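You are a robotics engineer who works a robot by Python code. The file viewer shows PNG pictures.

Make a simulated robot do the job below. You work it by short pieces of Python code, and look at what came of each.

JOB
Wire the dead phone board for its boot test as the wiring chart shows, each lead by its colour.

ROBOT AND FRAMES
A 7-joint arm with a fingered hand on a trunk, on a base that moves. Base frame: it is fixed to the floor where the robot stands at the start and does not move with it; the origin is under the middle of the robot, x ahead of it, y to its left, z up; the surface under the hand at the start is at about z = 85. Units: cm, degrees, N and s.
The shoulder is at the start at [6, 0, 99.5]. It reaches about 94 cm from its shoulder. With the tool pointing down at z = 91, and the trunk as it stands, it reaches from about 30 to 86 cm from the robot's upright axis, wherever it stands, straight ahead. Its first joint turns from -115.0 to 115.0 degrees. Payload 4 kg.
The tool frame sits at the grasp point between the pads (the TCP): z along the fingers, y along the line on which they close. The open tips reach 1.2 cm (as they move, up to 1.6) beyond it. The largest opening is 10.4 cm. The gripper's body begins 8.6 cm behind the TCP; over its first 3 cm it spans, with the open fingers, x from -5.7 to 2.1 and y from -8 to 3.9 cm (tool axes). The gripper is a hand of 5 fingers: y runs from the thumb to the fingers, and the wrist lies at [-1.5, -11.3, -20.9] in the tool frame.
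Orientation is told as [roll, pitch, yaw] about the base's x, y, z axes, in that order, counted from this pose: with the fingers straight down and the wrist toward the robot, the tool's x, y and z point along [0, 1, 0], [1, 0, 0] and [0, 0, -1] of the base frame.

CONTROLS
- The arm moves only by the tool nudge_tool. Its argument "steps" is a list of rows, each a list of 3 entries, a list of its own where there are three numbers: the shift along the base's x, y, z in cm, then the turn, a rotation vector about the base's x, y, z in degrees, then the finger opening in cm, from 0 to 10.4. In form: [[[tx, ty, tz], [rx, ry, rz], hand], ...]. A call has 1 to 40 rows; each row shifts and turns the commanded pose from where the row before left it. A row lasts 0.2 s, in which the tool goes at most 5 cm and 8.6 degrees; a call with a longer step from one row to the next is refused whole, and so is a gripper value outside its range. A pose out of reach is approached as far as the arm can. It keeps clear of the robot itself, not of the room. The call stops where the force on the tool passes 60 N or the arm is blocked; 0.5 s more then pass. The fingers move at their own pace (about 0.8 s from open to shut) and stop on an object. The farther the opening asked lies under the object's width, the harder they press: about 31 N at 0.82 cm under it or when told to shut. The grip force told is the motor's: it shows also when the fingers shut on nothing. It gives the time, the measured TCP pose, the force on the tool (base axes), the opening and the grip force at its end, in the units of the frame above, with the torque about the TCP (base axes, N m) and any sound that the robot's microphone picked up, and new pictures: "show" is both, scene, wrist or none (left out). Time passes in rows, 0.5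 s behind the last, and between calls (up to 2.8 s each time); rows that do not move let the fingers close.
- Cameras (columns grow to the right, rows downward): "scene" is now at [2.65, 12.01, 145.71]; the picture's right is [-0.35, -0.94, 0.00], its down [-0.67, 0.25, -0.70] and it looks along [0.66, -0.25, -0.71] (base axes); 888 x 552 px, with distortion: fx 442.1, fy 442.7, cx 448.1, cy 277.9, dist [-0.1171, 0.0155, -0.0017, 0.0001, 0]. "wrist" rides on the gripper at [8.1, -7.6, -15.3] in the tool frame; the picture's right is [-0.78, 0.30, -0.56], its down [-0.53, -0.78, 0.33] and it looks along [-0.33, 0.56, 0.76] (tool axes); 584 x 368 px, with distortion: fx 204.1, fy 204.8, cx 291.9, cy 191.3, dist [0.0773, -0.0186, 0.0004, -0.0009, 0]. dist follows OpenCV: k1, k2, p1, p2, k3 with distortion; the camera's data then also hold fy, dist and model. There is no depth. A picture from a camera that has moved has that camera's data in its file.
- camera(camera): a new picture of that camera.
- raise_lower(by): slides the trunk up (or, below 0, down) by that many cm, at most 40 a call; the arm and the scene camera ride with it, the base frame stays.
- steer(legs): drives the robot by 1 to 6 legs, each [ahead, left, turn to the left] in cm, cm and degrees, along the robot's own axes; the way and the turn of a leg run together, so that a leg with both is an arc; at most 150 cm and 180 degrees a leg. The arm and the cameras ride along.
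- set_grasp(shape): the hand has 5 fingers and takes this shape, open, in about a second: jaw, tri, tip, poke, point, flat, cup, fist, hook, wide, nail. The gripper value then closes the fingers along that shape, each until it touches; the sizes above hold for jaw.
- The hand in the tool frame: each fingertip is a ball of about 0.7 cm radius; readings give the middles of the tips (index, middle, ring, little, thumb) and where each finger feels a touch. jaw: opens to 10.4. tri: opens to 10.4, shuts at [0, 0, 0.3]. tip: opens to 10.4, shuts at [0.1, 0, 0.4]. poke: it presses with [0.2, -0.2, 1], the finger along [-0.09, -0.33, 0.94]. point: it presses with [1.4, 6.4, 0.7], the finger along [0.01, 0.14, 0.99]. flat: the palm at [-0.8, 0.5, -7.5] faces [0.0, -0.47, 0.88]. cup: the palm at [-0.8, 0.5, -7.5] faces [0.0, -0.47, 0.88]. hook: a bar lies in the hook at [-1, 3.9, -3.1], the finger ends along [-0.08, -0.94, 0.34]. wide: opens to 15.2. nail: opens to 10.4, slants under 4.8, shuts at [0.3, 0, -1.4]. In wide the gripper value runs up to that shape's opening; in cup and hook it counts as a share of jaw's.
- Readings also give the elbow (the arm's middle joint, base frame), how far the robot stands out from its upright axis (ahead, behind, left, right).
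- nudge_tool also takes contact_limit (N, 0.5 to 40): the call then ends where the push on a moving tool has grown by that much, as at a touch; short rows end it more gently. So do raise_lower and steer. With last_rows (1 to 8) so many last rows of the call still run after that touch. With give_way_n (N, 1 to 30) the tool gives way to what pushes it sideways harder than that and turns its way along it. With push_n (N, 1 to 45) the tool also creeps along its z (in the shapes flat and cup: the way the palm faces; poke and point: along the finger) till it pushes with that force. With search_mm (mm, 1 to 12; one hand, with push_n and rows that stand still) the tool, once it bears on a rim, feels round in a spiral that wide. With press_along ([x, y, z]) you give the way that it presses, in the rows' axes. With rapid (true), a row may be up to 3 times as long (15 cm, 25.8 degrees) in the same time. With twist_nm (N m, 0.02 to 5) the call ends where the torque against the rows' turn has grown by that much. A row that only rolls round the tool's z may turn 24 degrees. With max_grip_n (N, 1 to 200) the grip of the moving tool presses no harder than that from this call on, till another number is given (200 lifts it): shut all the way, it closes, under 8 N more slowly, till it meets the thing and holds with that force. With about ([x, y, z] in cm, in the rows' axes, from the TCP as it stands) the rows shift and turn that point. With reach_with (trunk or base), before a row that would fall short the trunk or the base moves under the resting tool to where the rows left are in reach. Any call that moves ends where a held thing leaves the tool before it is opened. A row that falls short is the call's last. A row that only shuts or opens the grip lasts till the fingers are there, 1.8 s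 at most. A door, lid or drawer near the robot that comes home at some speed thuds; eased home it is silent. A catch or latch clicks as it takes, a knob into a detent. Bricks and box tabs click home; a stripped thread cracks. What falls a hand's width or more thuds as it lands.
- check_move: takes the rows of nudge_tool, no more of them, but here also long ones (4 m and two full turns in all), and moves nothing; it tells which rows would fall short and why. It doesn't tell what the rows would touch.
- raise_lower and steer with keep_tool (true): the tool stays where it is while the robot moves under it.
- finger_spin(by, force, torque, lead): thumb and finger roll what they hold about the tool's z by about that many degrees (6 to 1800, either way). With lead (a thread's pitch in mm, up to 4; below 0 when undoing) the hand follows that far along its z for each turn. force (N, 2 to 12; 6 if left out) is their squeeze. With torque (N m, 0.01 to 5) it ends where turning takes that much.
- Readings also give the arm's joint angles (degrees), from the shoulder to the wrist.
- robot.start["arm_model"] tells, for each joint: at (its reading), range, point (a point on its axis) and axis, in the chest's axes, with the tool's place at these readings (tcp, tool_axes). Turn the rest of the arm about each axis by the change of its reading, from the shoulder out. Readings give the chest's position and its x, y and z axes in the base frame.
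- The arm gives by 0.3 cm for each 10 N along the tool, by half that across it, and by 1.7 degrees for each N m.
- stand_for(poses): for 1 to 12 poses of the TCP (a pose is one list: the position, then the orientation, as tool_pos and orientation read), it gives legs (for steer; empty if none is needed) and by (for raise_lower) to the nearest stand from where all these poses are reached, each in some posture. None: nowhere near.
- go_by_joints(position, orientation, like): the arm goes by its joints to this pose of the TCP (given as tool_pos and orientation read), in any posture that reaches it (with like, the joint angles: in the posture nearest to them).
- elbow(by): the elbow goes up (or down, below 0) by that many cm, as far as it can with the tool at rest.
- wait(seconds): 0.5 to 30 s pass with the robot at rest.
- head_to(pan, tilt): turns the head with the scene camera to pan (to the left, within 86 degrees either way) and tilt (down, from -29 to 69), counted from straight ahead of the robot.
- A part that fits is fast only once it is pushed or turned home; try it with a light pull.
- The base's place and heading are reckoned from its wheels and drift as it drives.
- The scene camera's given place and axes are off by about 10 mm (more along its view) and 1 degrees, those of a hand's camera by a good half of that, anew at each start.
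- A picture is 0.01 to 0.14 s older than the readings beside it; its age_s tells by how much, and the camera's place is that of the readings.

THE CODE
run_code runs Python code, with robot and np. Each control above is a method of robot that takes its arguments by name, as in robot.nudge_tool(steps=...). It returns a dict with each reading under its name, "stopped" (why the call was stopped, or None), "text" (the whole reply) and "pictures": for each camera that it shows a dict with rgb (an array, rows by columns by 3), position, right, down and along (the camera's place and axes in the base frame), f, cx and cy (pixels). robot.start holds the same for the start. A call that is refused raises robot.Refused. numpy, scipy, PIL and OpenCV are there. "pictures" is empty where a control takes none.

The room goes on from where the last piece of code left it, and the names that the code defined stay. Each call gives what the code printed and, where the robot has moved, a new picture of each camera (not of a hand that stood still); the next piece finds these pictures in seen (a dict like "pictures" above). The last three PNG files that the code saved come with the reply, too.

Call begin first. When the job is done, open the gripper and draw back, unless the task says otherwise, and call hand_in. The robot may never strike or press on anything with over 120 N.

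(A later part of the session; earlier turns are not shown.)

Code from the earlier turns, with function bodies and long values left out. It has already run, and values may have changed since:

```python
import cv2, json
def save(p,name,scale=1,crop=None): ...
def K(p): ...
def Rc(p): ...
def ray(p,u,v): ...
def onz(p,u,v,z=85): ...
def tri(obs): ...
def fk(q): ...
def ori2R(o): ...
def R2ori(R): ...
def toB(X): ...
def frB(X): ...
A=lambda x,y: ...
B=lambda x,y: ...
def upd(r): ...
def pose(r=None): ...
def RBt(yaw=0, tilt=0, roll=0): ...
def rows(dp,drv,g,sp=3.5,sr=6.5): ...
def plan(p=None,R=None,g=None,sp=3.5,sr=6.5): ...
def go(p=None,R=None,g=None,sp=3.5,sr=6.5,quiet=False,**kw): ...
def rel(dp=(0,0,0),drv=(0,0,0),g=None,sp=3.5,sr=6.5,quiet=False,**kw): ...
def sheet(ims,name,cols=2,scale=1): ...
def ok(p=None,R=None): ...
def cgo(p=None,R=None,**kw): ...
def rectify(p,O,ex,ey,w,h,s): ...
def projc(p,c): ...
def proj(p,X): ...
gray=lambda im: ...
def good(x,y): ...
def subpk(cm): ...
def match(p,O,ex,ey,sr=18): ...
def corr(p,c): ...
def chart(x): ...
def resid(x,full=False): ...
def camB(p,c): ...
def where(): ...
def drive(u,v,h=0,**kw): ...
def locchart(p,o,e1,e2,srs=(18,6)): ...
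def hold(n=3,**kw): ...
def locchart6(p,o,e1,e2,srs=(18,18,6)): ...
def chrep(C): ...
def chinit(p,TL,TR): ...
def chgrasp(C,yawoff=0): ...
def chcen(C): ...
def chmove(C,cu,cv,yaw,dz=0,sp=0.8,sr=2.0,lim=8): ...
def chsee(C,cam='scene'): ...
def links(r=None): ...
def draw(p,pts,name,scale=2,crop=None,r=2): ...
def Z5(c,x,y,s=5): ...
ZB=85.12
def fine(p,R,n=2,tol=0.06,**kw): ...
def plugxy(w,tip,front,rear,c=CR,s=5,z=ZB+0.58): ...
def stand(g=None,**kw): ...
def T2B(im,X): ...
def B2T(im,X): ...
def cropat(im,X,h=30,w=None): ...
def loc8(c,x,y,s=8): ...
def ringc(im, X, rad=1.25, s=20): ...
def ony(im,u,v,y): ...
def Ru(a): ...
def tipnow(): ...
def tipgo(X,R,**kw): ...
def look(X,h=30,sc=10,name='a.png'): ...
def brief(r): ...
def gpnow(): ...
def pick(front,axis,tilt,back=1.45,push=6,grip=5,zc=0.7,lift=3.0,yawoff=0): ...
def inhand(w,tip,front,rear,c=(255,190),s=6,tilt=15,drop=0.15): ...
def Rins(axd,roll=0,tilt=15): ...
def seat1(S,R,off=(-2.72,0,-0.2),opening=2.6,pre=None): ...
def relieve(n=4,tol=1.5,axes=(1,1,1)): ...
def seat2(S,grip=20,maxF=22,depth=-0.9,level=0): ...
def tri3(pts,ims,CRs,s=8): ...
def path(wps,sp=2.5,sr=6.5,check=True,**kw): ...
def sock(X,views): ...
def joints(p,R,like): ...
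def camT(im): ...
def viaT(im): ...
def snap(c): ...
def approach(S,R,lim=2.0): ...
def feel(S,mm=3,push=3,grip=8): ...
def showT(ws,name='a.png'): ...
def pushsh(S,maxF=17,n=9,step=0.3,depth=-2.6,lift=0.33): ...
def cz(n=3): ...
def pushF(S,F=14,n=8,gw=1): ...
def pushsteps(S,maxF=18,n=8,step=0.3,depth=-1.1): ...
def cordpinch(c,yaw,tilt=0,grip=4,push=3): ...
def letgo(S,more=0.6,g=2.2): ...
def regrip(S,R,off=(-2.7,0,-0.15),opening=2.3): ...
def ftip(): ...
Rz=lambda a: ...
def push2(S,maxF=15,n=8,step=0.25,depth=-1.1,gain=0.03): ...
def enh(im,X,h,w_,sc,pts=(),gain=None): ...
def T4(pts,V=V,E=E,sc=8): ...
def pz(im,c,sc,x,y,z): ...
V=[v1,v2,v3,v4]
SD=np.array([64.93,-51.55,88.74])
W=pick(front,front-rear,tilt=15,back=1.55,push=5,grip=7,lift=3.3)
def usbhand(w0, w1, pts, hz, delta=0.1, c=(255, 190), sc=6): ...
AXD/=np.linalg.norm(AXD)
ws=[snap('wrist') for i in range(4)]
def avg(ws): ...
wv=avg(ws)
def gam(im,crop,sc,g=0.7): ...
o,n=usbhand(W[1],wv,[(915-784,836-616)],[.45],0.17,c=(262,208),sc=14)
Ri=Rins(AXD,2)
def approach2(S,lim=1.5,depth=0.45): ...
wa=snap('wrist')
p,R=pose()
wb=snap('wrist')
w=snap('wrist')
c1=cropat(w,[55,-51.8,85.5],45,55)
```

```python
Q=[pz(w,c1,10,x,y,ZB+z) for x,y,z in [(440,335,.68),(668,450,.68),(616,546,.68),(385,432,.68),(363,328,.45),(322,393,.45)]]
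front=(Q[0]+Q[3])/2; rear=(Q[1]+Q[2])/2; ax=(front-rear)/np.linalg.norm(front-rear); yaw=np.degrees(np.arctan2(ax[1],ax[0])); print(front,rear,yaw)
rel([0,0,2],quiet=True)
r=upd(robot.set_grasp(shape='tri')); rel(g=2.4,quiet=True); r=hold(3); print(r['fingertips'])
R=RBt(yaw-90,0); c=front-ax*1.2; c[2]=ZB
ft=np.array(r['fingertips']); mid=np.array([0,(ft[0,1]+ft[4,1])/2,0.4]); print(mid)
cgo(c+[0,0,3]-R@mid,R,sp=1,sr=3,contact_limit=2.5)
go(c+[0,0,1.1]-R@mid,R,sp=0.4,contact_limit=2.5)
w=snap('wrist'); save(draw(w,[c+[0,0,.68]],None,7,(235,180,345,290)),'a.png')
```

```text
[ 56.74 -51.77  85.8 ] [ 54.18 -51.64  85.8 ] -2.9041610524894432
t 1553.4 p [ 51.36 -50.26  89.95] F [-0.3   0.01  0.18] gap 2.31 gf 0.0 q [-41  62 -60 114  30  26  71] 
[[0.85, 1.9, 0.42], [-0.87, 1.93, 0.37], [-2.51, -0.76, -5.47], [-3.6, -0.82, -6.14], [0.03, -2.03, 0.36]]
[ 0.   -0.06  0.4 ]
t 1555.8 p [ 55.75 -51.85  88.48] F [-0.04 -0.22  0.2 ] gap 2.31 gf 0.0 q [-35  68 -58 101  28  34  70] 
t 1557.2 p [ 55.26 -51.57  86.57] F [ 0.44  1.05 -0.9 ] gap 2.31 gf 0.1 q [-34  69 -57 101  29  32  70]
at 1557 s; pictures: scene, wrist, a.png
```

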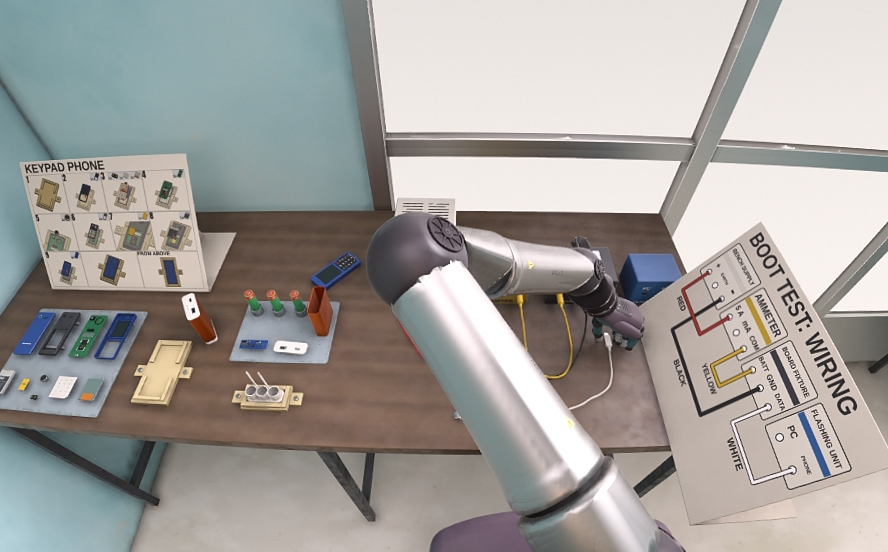

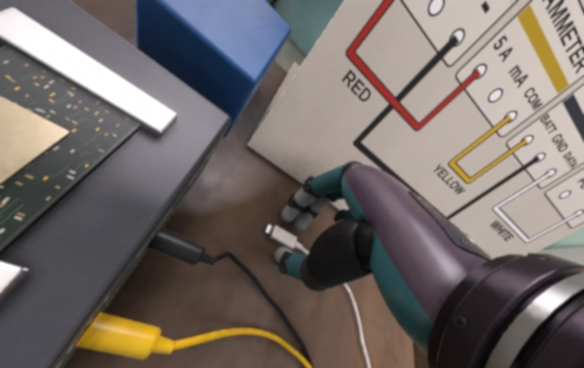

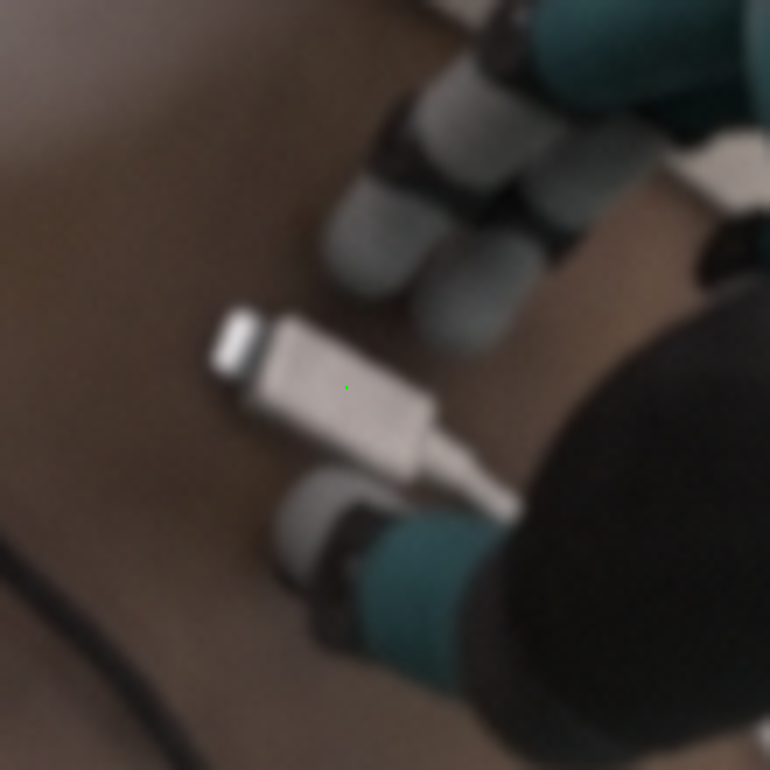

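```python
go(np.array([55.35,-51.68,86.35]),R,sp=0.2,contact_limit=2.5)
r=upd(robot.nudge_tool(steps=stand()*10,push_n=4,press_along=[0,0,-1])); brief(r); w1=snap('wrist')
r=upd(robot.nudge_tool(steps=stand(0)*10,push_n=4,press_along=[0,0,-1],max_grip_n=8)); brief(r); print(r['fingertips']); w2=snap('wrist'); s2=snap('scene')
r=rel([0,0,1.2],sp=0.4); r=hold(4); print(r['fingertips']); w3=snap('wrist'); s3=snap('scene')
W=[w1,w2,w3]
sheet([gam(i,(252,205,322,270),8) for i in W],'a.png',3)
sheet([gam(i,(580,305,650,375),8) for i in (s2,s3)],'b.png',2)
```

```text
t 1558.3 p [ 55.59 -51.81  86.49] F [-0.19 -0.05  0.7 ] gap 2.31 gf 0.1 q [-34  69 -56 101  29  32  70] 
t 1560.4 p [ 55.61 -51.87  86.2 ] F [-0.15 -0.46  3.08] gap 2.43 gf 0.1 q [-34  70 -56 101  29  31  70]  touch: [[0.98, 1.96, 1.17], -, -, -, [0.3, -2.32, 1.22]]
t 1562.6 p [ 55.69 -51.74  86.21] F [0.08 1.55 4.69] gap 0.43 gf 5.2 q [-34  70 -56 101  29  31  70]  touch: [[0.94, 0.41, 0.6], [-0.95, 0.35, 0.65], -, -, [0.01, -1.11, 0.82]]
[[0.92, 0.89, 0.35], [-0.88, 0.86, 0.36], [-2.48, -0.54, -6.14], [-3.58, -0.73, -6.63], [-0.04, -1.41, 0.37]]
t 1563.8 p [ 55.65 -51.82  87.4 ] F [-0.13  0.48  0.2 ] gap 0.33 gf 8.4 q [-34  69 -57 101  28  32  70]  touch: [-, [-0.64, 0.51, 1.13], -, -, [-0.25, -0.6, 0.81]]
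t 1565.0 p [ 55.66 -51.83  87.4 ] F [ 0.14 -0.34  0.12] gap 0.01 gf 6.8 q [-34  69 -57 101  28  32  70] stopped in row 4: the held thing left the tool
[[0.82, 0.39, 0.43], [-0.9, 0.37, 0.38], [-2.43, -0.63, -5.56], [-3.68, -0.88, -6.19], [0.02, -0.63, 0.35]]
at 1565 s; pictures: scene, wrist, a.png, b.png
```

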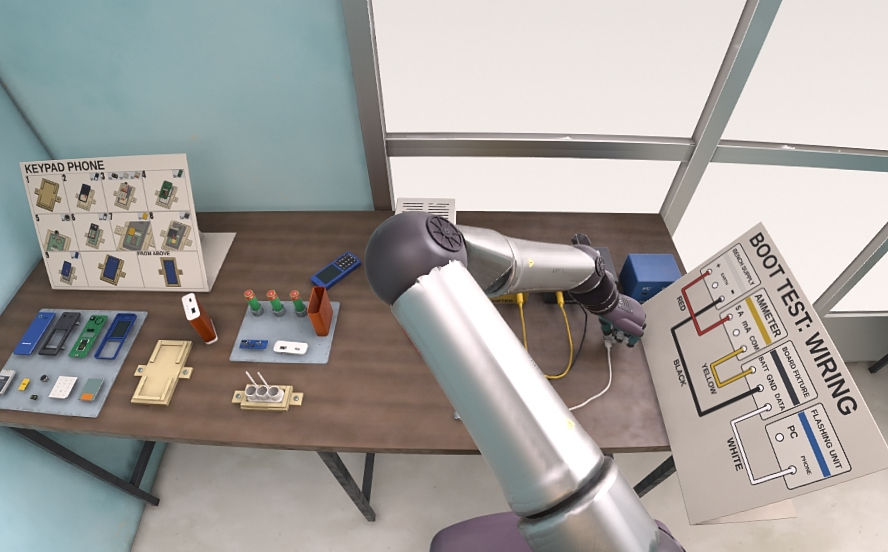

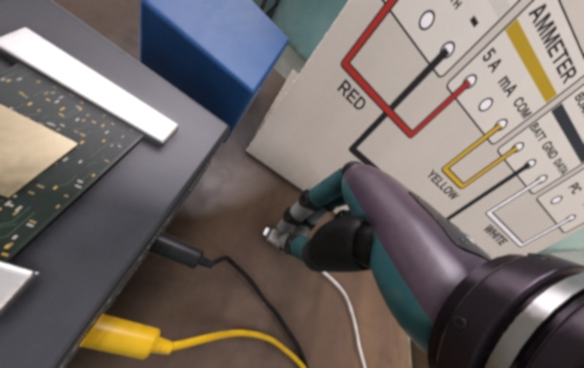

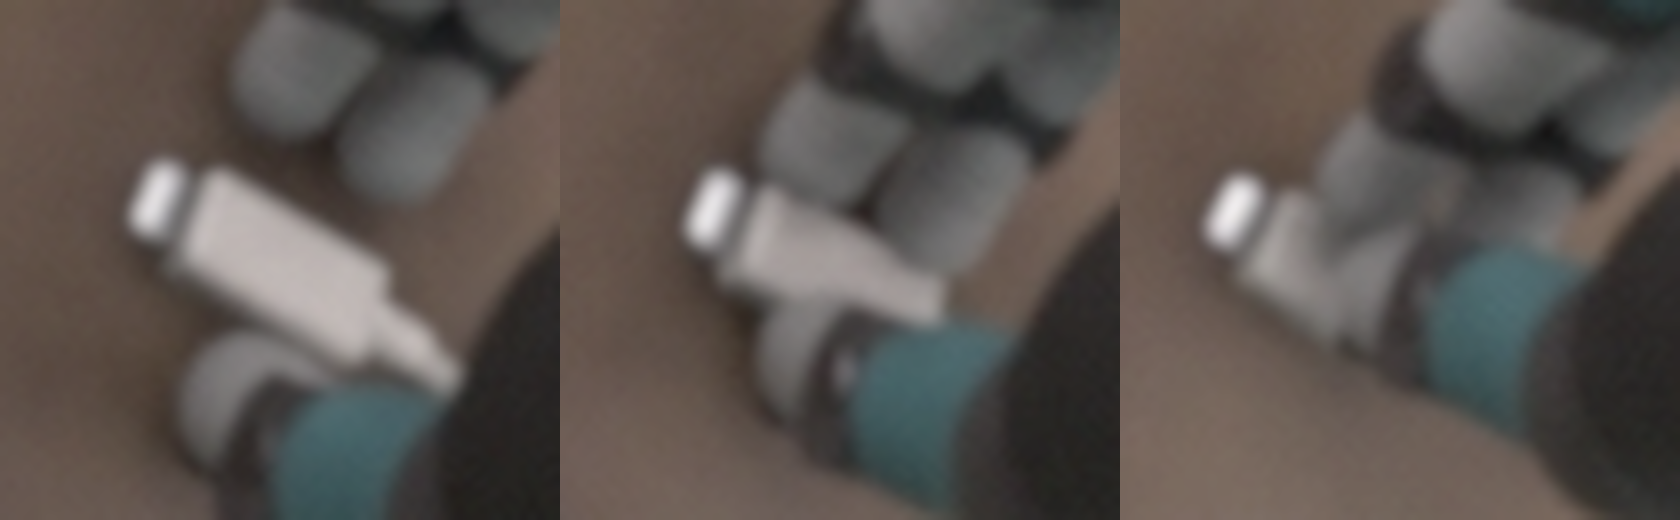

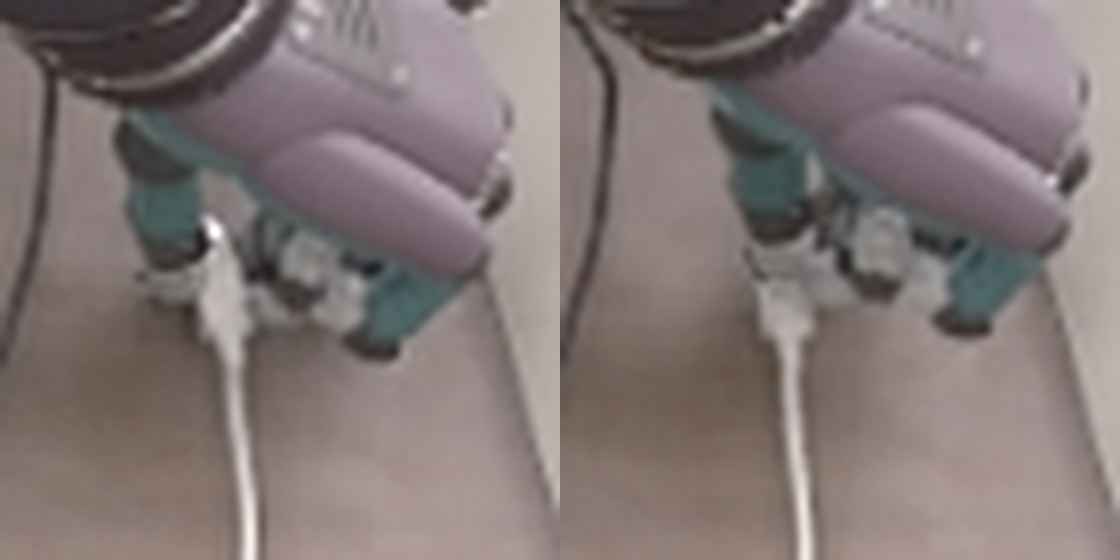

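```python
rel(g=2.3,quiet=True); rel([0,0,3.5],quiet=True,sp=0.8)
upd(robot.set_grasp(shape='nail')); rel(g=2.3,quiet=True)
cgo(np.array([52.5,-50.3,88.]),RBt(-95,3),sp=1,sr=3,contact_limit=2.5)
w=snap('wrist'); c1=cropat(w,[55,-51.8,85.5],45,55); print(c1); save(draw(w,[],None,10,c1),'a.png')
```

```text
t 1572.9 p [ 52.63 -50.24  87.94] F [ 0.46 -0.19 -0.3 ] gap 2.28 gf 0.1 q [-39  66 -58 109  30  28  73] 
(206, 173, 316, 263)
at 1573 s; pictures: scene, wrist, a.png
```

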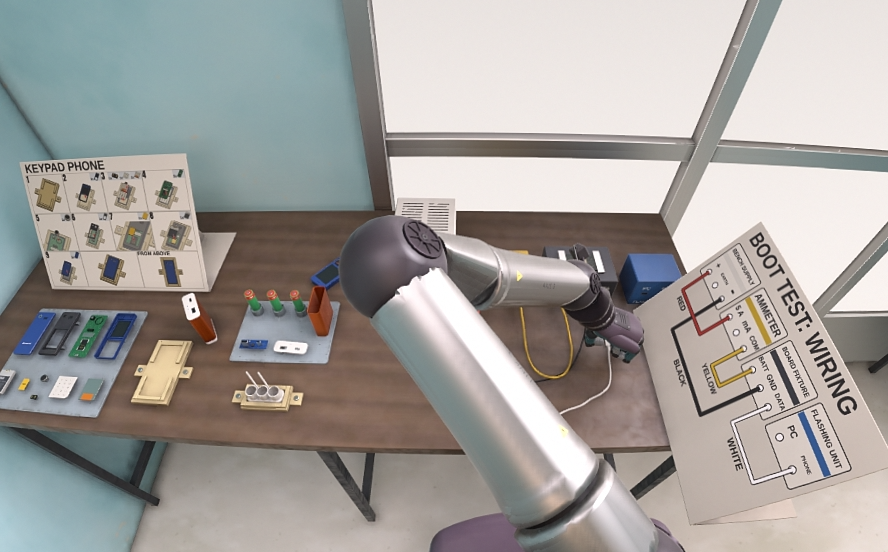

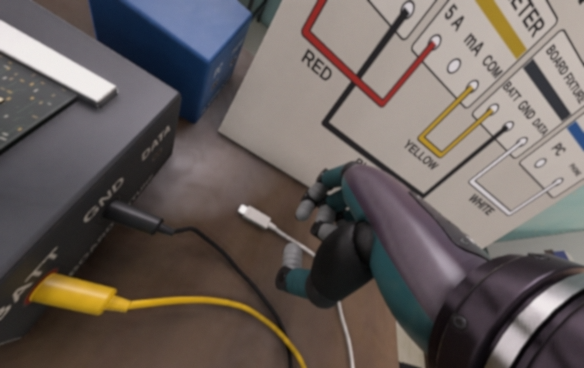

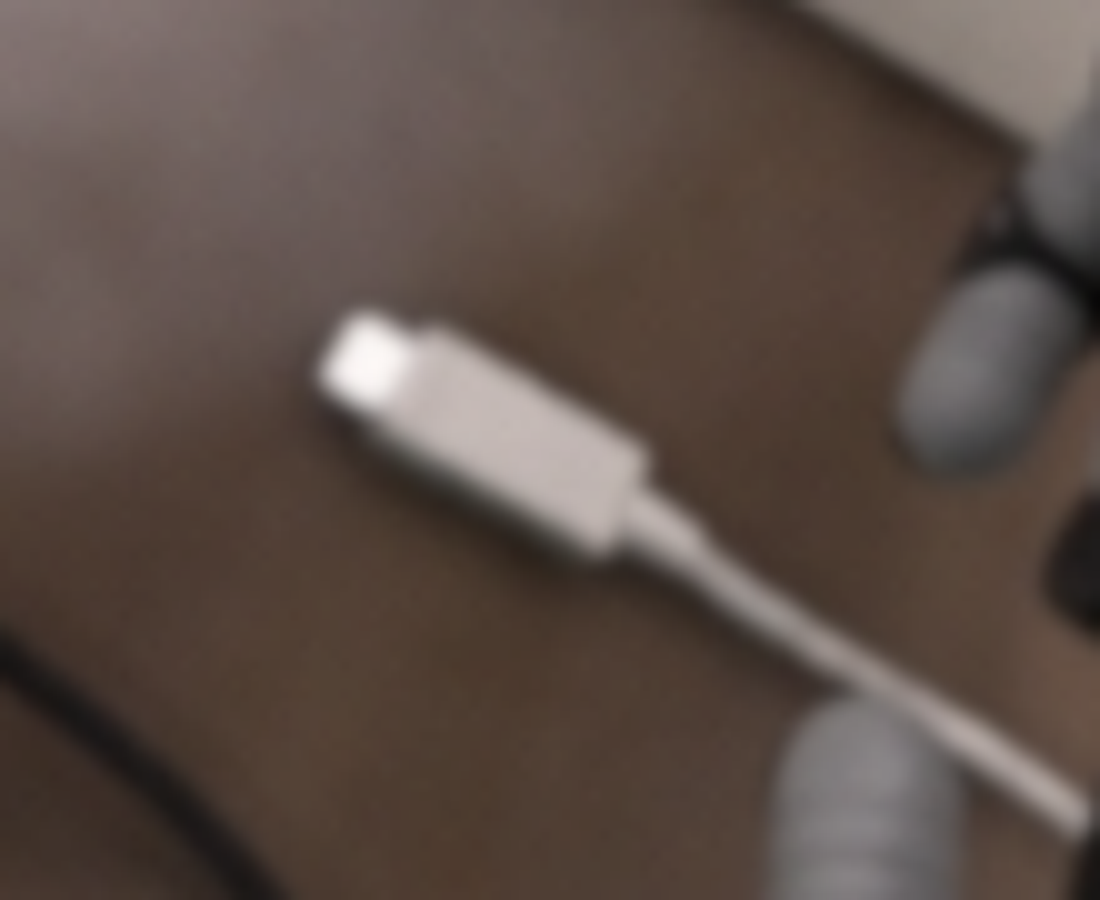

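```python
Q=[pz(w,c1,10,x,y,ZB+z) for x,y,z in [(437,325,.68),(652,453,.68),(597,552,.68),(378,418,.68),(365,310,.45),(318,375,.45)]]
front=(Q[0]+Q[3])/2; rear=(Q[1]+Q[2])/2; ax=(front-rear)/np.linalg.norm(front-rear); yaw=np.degrees(np.arctan2(ax[1],ax[0])); print(front,rear,yaw)
W=pick(front,ax,tilt=3,back=1.55,push=4,grip=6,lift=1.0)
r=rel([0,0,2.3],sp=0.4); r=hold(4); w3=snap('wrist'); s3=snap('scene')
sheet([gam(i,(255,200,325,260),7) for i in (W[1],W[2],w3)],'a.png',3)
c2=cropat(s3,pose()[0]+[0,0,1],30); print(c2); save(gam(s3,c2,12),'b.png')
```

```text
[ 56.86 -51.83  85.8 ] [ 54.28 -51.51  85.8 ] -7.169041754566612
t 1575.8 p [ 55.12 -51.39  84.61] F [-0.12 -0.34  0.1 ] gap 2.31 gf 0.1 q [-34  72 -56 102  32  30  76] 
t 1578.1 p [ 55.07 -51.56  84.29] F [-0.13  0.26  3.05] gap 2.3 gf 0.1 q [-34  73 -56 101  32  30  76]  touch: [[0.59, 1.56, -0.75], -, -, -, -]
pinch pt err [-0.02  0.12 -0.05]
t 1580.3 p [ 55.09 -51.57  84.26] F [-0.28 -0.85  3.96] gap 1.01 gf 5.7 q [-34  73 -56 101  32  30  76]  touch: [[0.33, 0.82, -0.95], -, -, -, [0.21, -0.69, -1.39]]
t 1581.2 p [ 55.07 -51.6   85.09] F [-0.54  0.48 -0.5 ] gap 0.86 gf 6.2 q [-35  72 -56 102  31  31  76]  touch: [[0.12, 0.53, -1.12], -, -, -, [0.32, -0.73, -1.29]]
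[0.43, 0.98, -1.48] [0.28, -1.29, -1.63]
t 1582.7 p [ 55.04 -51.4   87.39] F [ 0.17  0.15 -0.9 ] gap 0.86 gf 6.1 q [-36  69 -58 103  30  33  75]  touch: [[0.16, 0.5, -1.11], -, -, -, [0.26, -0.66, -1.27]]
t 1583.5 p [ 55.04 -51.4   87.38] F [ 0.07 -0.12  0.05] gap 0.86 gf 5.9 q [-36  69 -58 103  30  33  75]  touch: [[0.1, 0.52, -1.08], -, -, -, [0.23, -0.71, -1.27]]
(580, 304, 640, 364)
at 1584 s; pictures: scene, wrist, a.png, b.png
```

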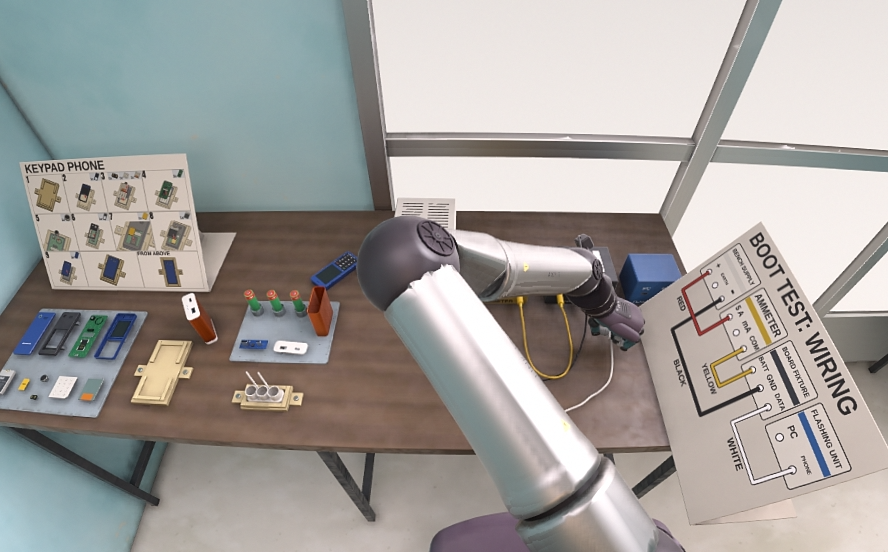

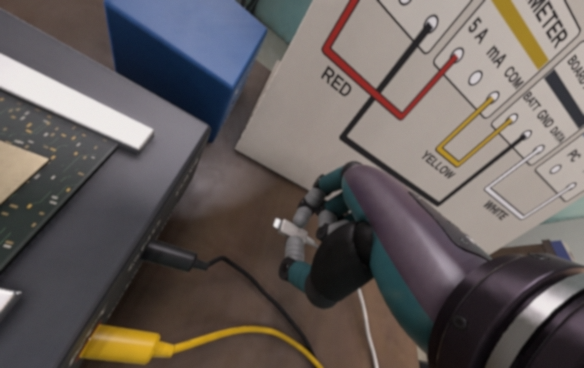

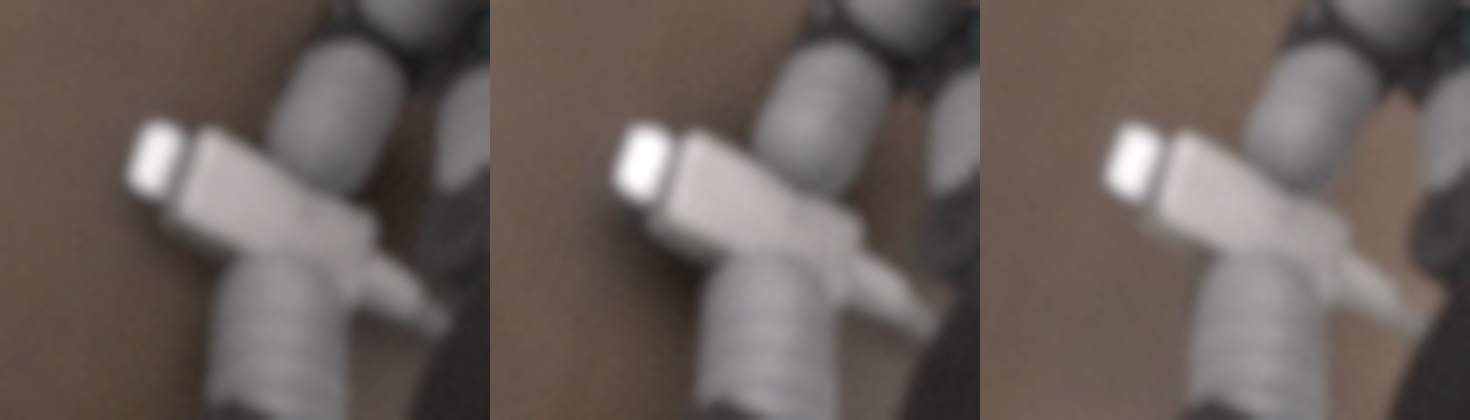

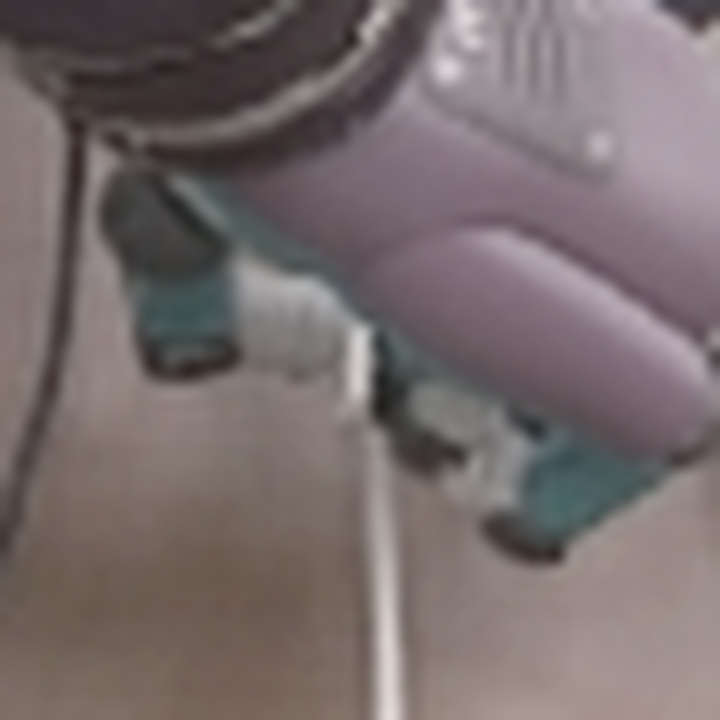

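```python
o0,n=usbhand(W[1],W[1],[(138.5,149),(208,128),(378,222)],[.45,.68,.68],0,c=(255,200),sc=7); print(o0)
o,n=usbhand(W[1],w3,[(136,151.5),(205,130),(372,224)],[.45,.68,.68],0.05,c=(255,200),sc=7); print(o,n)
TIP=o[0]-n*0.12; AXD=(o[1]-o[2])/np.linalg.norm(o[1]-o[2]); print(TIP,AXD)
AXD=AXD+W[1]['tool'][1].T@ax; AXD/=np.linalg.norm(AXD); print(AXD)
Ri=Rins(AXD,4,tilt=3)
tipgo(SD+[-5,-0.3,0.1],Ri,sp=0.4,sr=1.2,contact_limit=2); wa=snap('wrist')
tipgo(SD+[-1.3,-0.15,0],Ri,sp=0.3,sr=2,contact_limit=2)
w=snap('wrist'); s=snap('scene')
sheet([gam(i,(255,200,325,260),7) for i in (w3,wa,w)],'a.png',3); print(tipnow()-SD)
c2=cropat(s,SD,30); save(draw(s,[SD,tipnow()],None,12,c2),'b.png')
```

```text
[array([ 2.57, -0.15, -1.17]), array([ 1.91,  0.45, -1.44]), array([-0.78,  0.53, -1.58])]
[array([ 2.57, -0.17, -1.12]), array([ 1.92,  0.43, -1.39]), array([-0.73,  0.49, -1.53])] [ 0.05  0.   -1.  ]
[ 2.56 -0.17 -1.  ] [ 1.   -0.02  0.05]
[ 1.   -0.01  0.05]
t 1585.5 p [ 57.47 -52.06  87.67] F [-1.02 -0.07 -0.3 ] gap 0.86 gf 6.3 q [-30  65 -54 101  30  28  66]  touch: [[0.07, 0.42, -1.08], -, -, -, [0.1, -0.67, -1.22]]
t 1588.6 p [ 61.27 -51.81  87.56] F [-0.97  0.15 -0.6 ] gap 0.86 gf 5.6 q [-28  68 -54  92  29  34  69]  touch: [[0.03, 0.48, -1.04], -, -, -, [0.2, -0.71, -1.27]]
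[-1.16 -0.2  -0.03]
at 1589 s; pictures: scene, wrist, a.png, b.png
```

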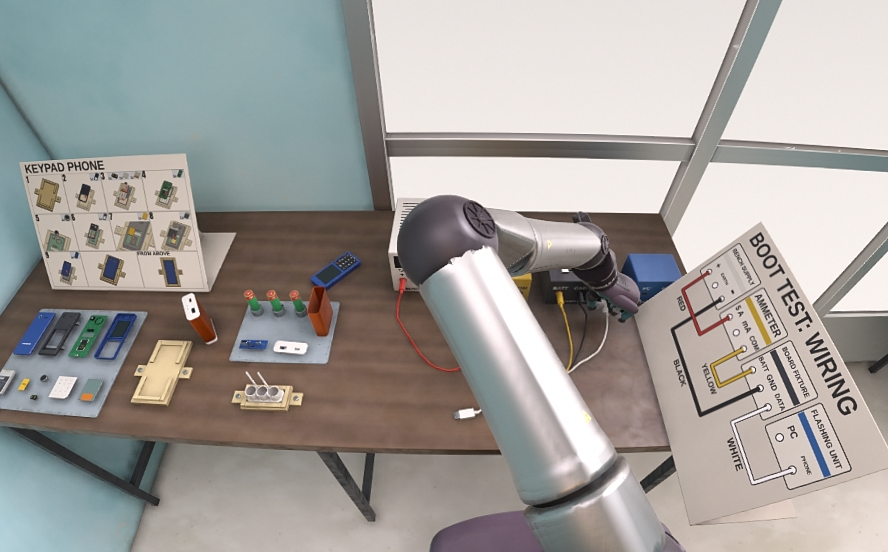

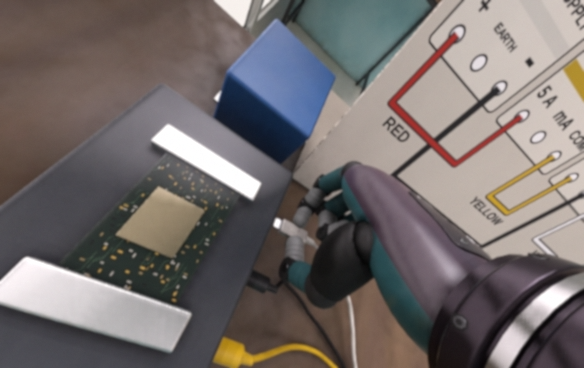

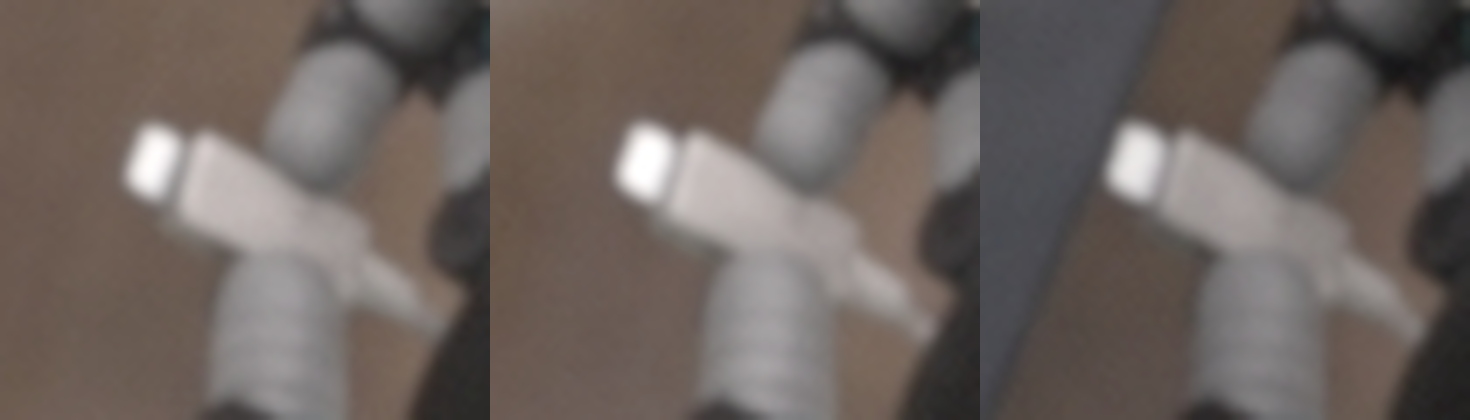

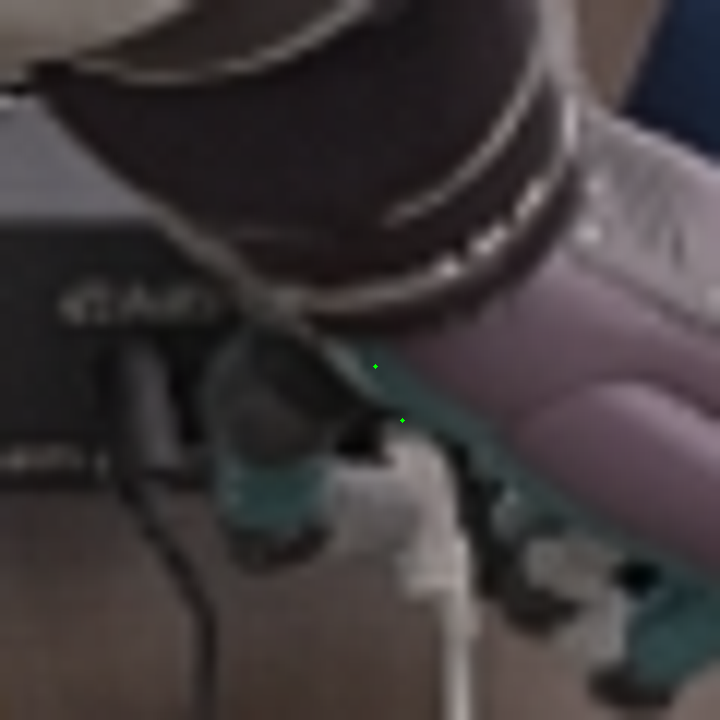

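```python
w=approach2(SD,lim=2.0,depth=0.45)
sheet([gam(i,(252,200,322,256),11) for i in (wa,w)],'a.png',2)
```

```text
pre [-0.75  0.01 -0.08]
t 1593.7 p [ 62.52 -51.61  87.32] F [-0.86  0.49  0.7 ] gap 0.87 gf 6.8 q [-28  69 -54  90  29  36  70] stopped in row 16: the force on the tool changed by as much as was asked touch: [[0.15, 0.52, -1.14], -, -, -, [0.2, -0.81, -1.23]]
tip [ 0.09 -0.   -0.27]
at 1594 s; pictures: scene, wrist, a.png
```

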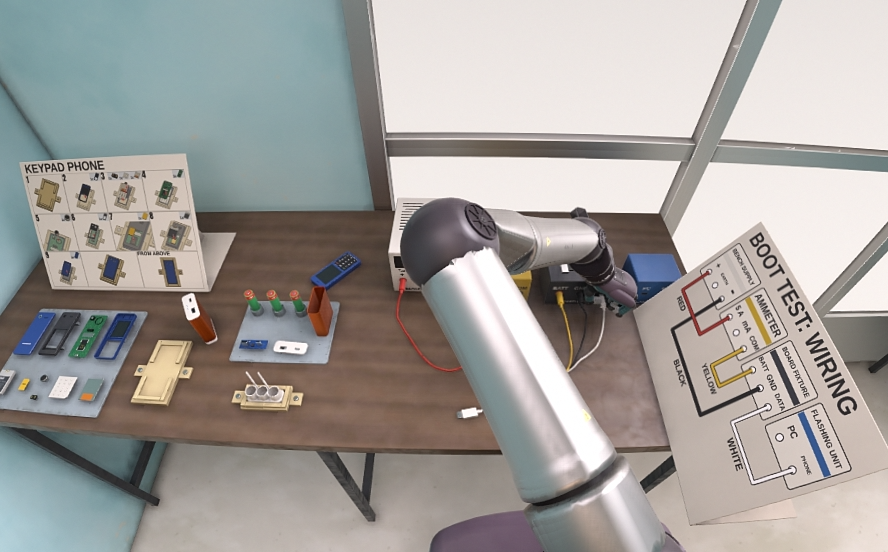

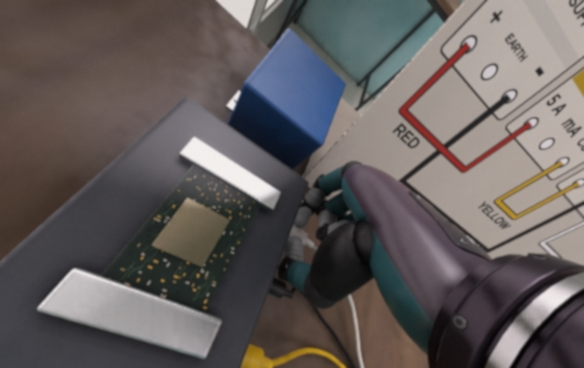

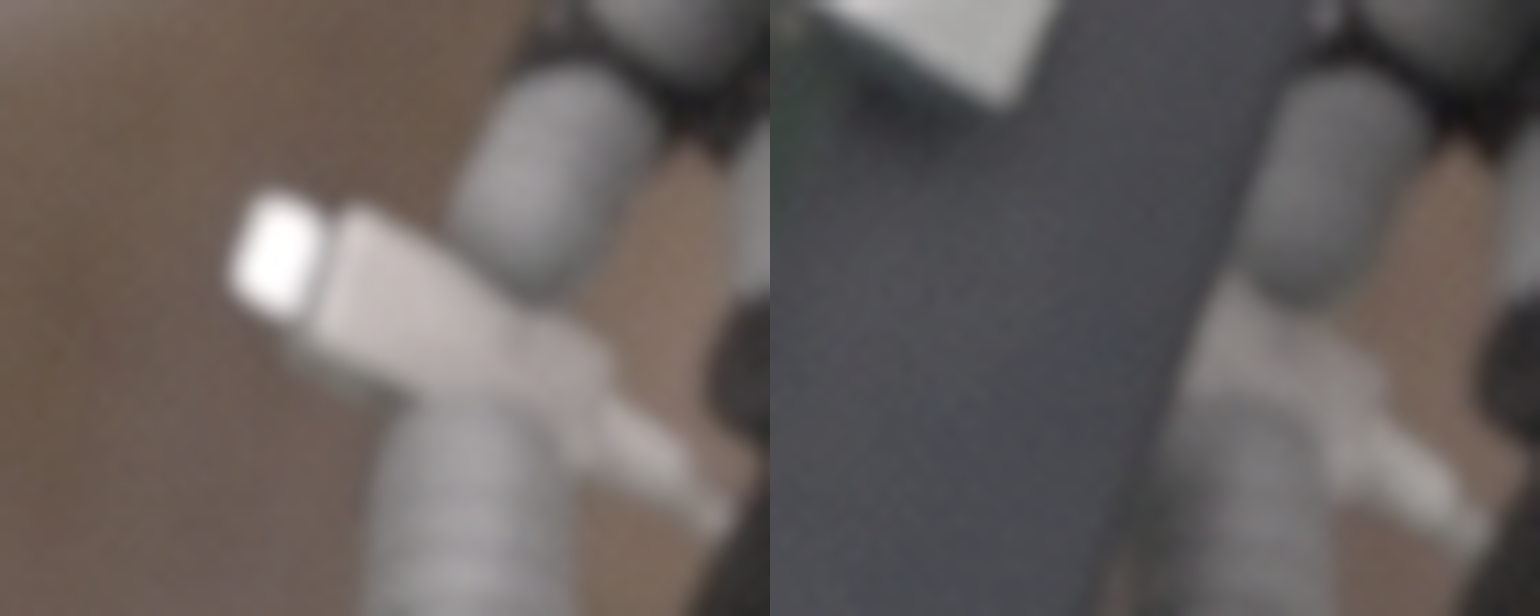

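```python
def probe(S,dv,dz,lim=2.0,back=0.35,fwd=0.75):
    rel([-back,0,0],sp=0.2,quiet=True); rel([0,dv,dz],sp=0.2,quiet=True); pre=tipnow()-S
    r=rel([fwd,0,0],sp=0.06,contact_limit=lim,quiet=True)
    print('pre',pre,'end',tipnow()-S,'F',toB(r['wrist_force']),'gap',r['finger_gap'],r['gripper_force'],(r['stopped'] or '')[:20],[l for l in r['text'].split('\n') if 'heard' in l])
    return snap('wrist')
w2=probe(SD,0,0.22)
sheet([gam(i,(252,200,322,256),11) for i in (w,w2)],'a.png',2)
```

```text
pre [-0.2   0.08  0.22] end [ 0.24 -0.03  0.08] F [-0.29 -0.08  1.1 ] gap 0.87 7.0 stopped in row 11: t []
at 1598 s; pictures: scene, wrist, a.png
```

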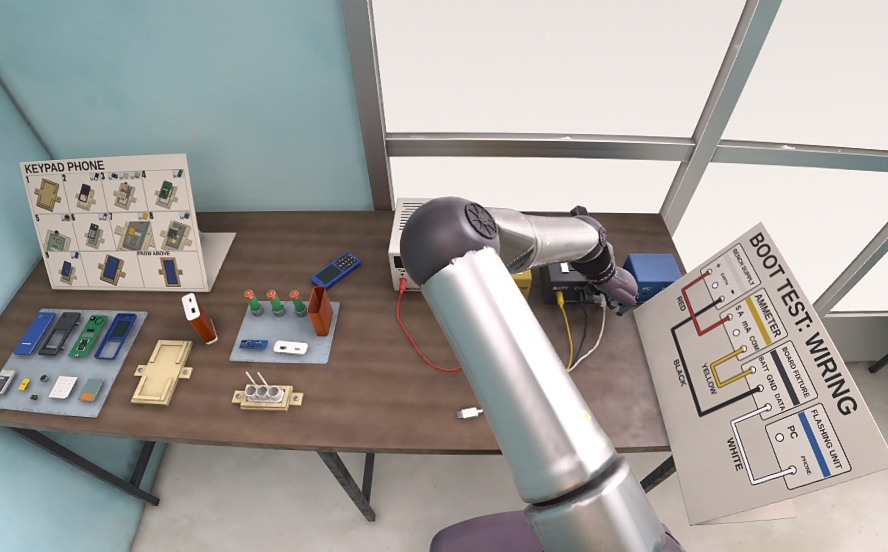

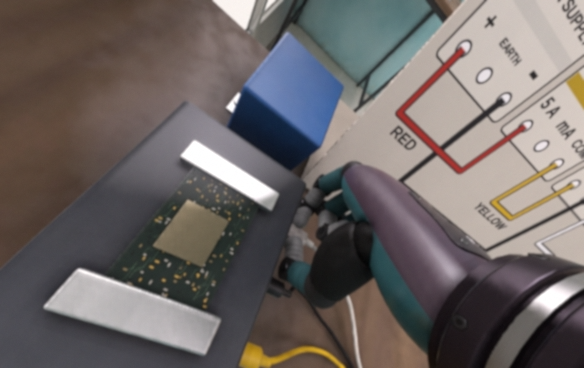

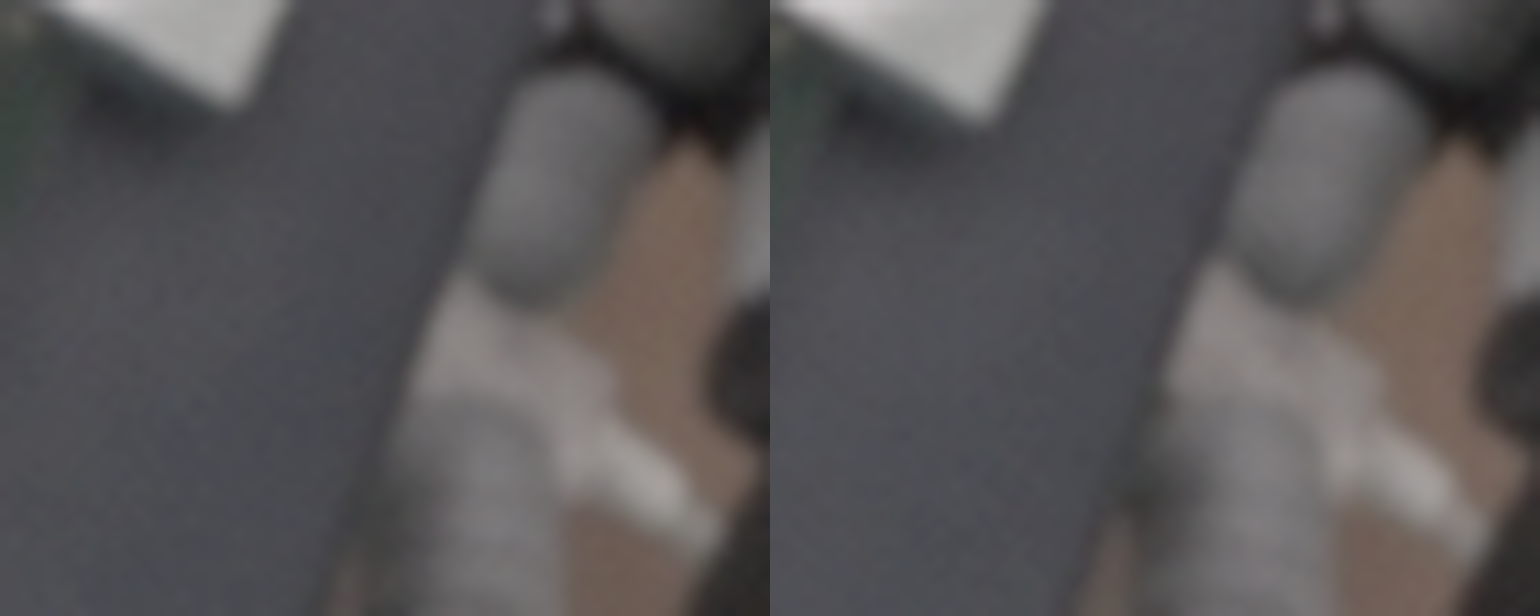

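```python
from scipy.optimize import least_squares
sheet([np.asarray(i['rgb']).astype(np.uint8) for i in (V[1],V[2],V[3],w2)],'a.png',2,scale=1.5)
```

```text
at 1598 s; pictures: a.png
```

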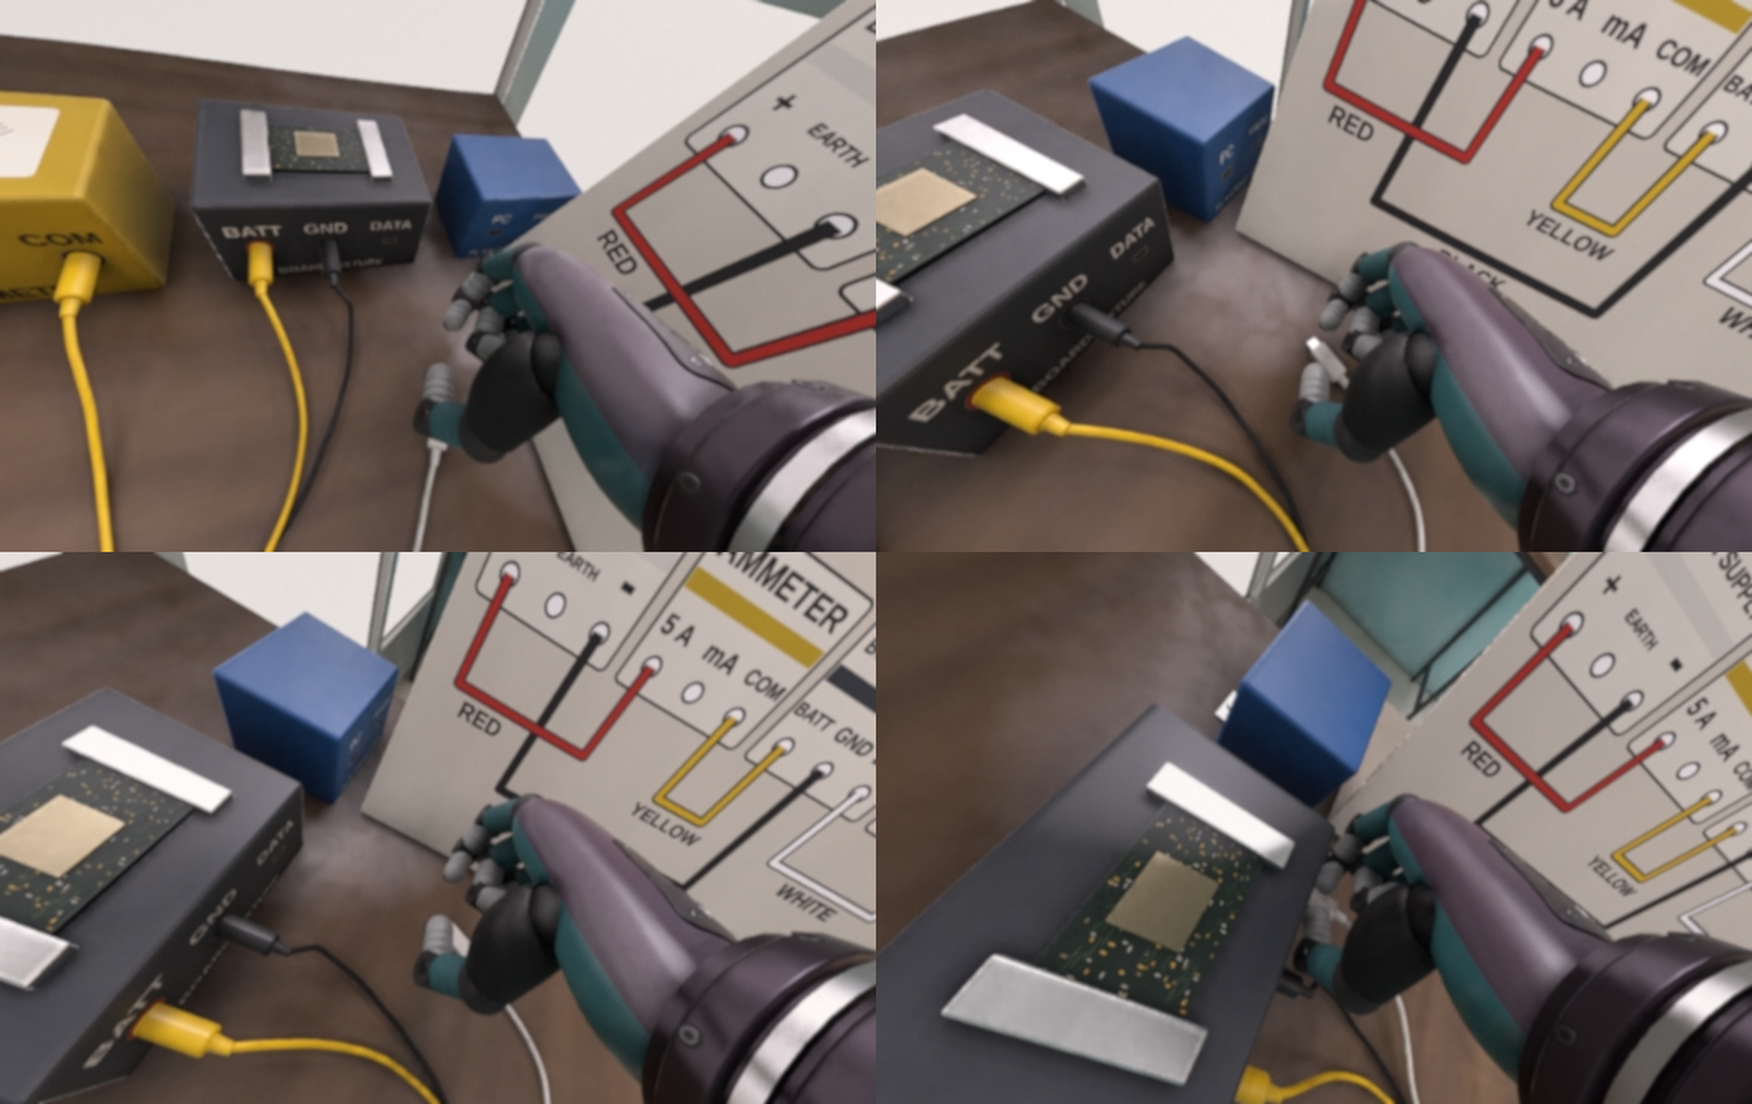

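```python
from scipy.ndimage import map_coordinates, gaussian_filter
def t_(im,x,y,ox,oy): return (im,(x-ox)/1.5,(y-oy)/1.5)
for nm,a,b,c_ in [('R back-right',(92,726),(1166,762),(377,121)),('R back-left',(62,743),(1146,787),(359,121)),('R front-left',(215,811),(1285,866),(371,177)),('R front-right',(231,794),(1294,842),(392,177)),('chip BR',(60,794),(1156,851),(336,133)),('chip FR',(123,824),(1217,880),(339,156)),('chip FL',(57,876),(1184,952),(296,156)),('L front-right',(70,947),(1207,1029),(271,175)),('L front-left',(25,988),(1186,1083),(242,175))]:
    print(nm,*tri([t_(V[3],*a,0,552),t_(w2,*b,876,552),t_(V[1],*c_,0,0)]))
```

```text
R back-right [ 72.94 -51.99  93.  ] [1.2, 0.6, 1.0]
R back-left [ 72.94 -50.67  92.98] [0.5, 0.4, 0.4]
R front-left [ 66.9  -50.51  93.03] [2.1, 1.9, 1.8]
R front-right [ 66.96 -51.81  92.94] [1.3, 1.4, 0.3]
chip BR [ 71.44 -48.77  92.9 ] [1.5, 0.5, 0.7]
chip FR [ 69.12 -48.68  92.84] [1.9, 2.5, 0.7]
chip FL [ 68.98 -46.07  92.96] [1.2, 2.9, 1.2]
L front-right [ 67.13 -44.39  92.89] [3.0, 2.3, 0.8]
L front-left [ 67.09 -43.03  92.97] [1.7, 3.9, 1.0]
at 1598 s; pictures: none, as the robot has not moved
```

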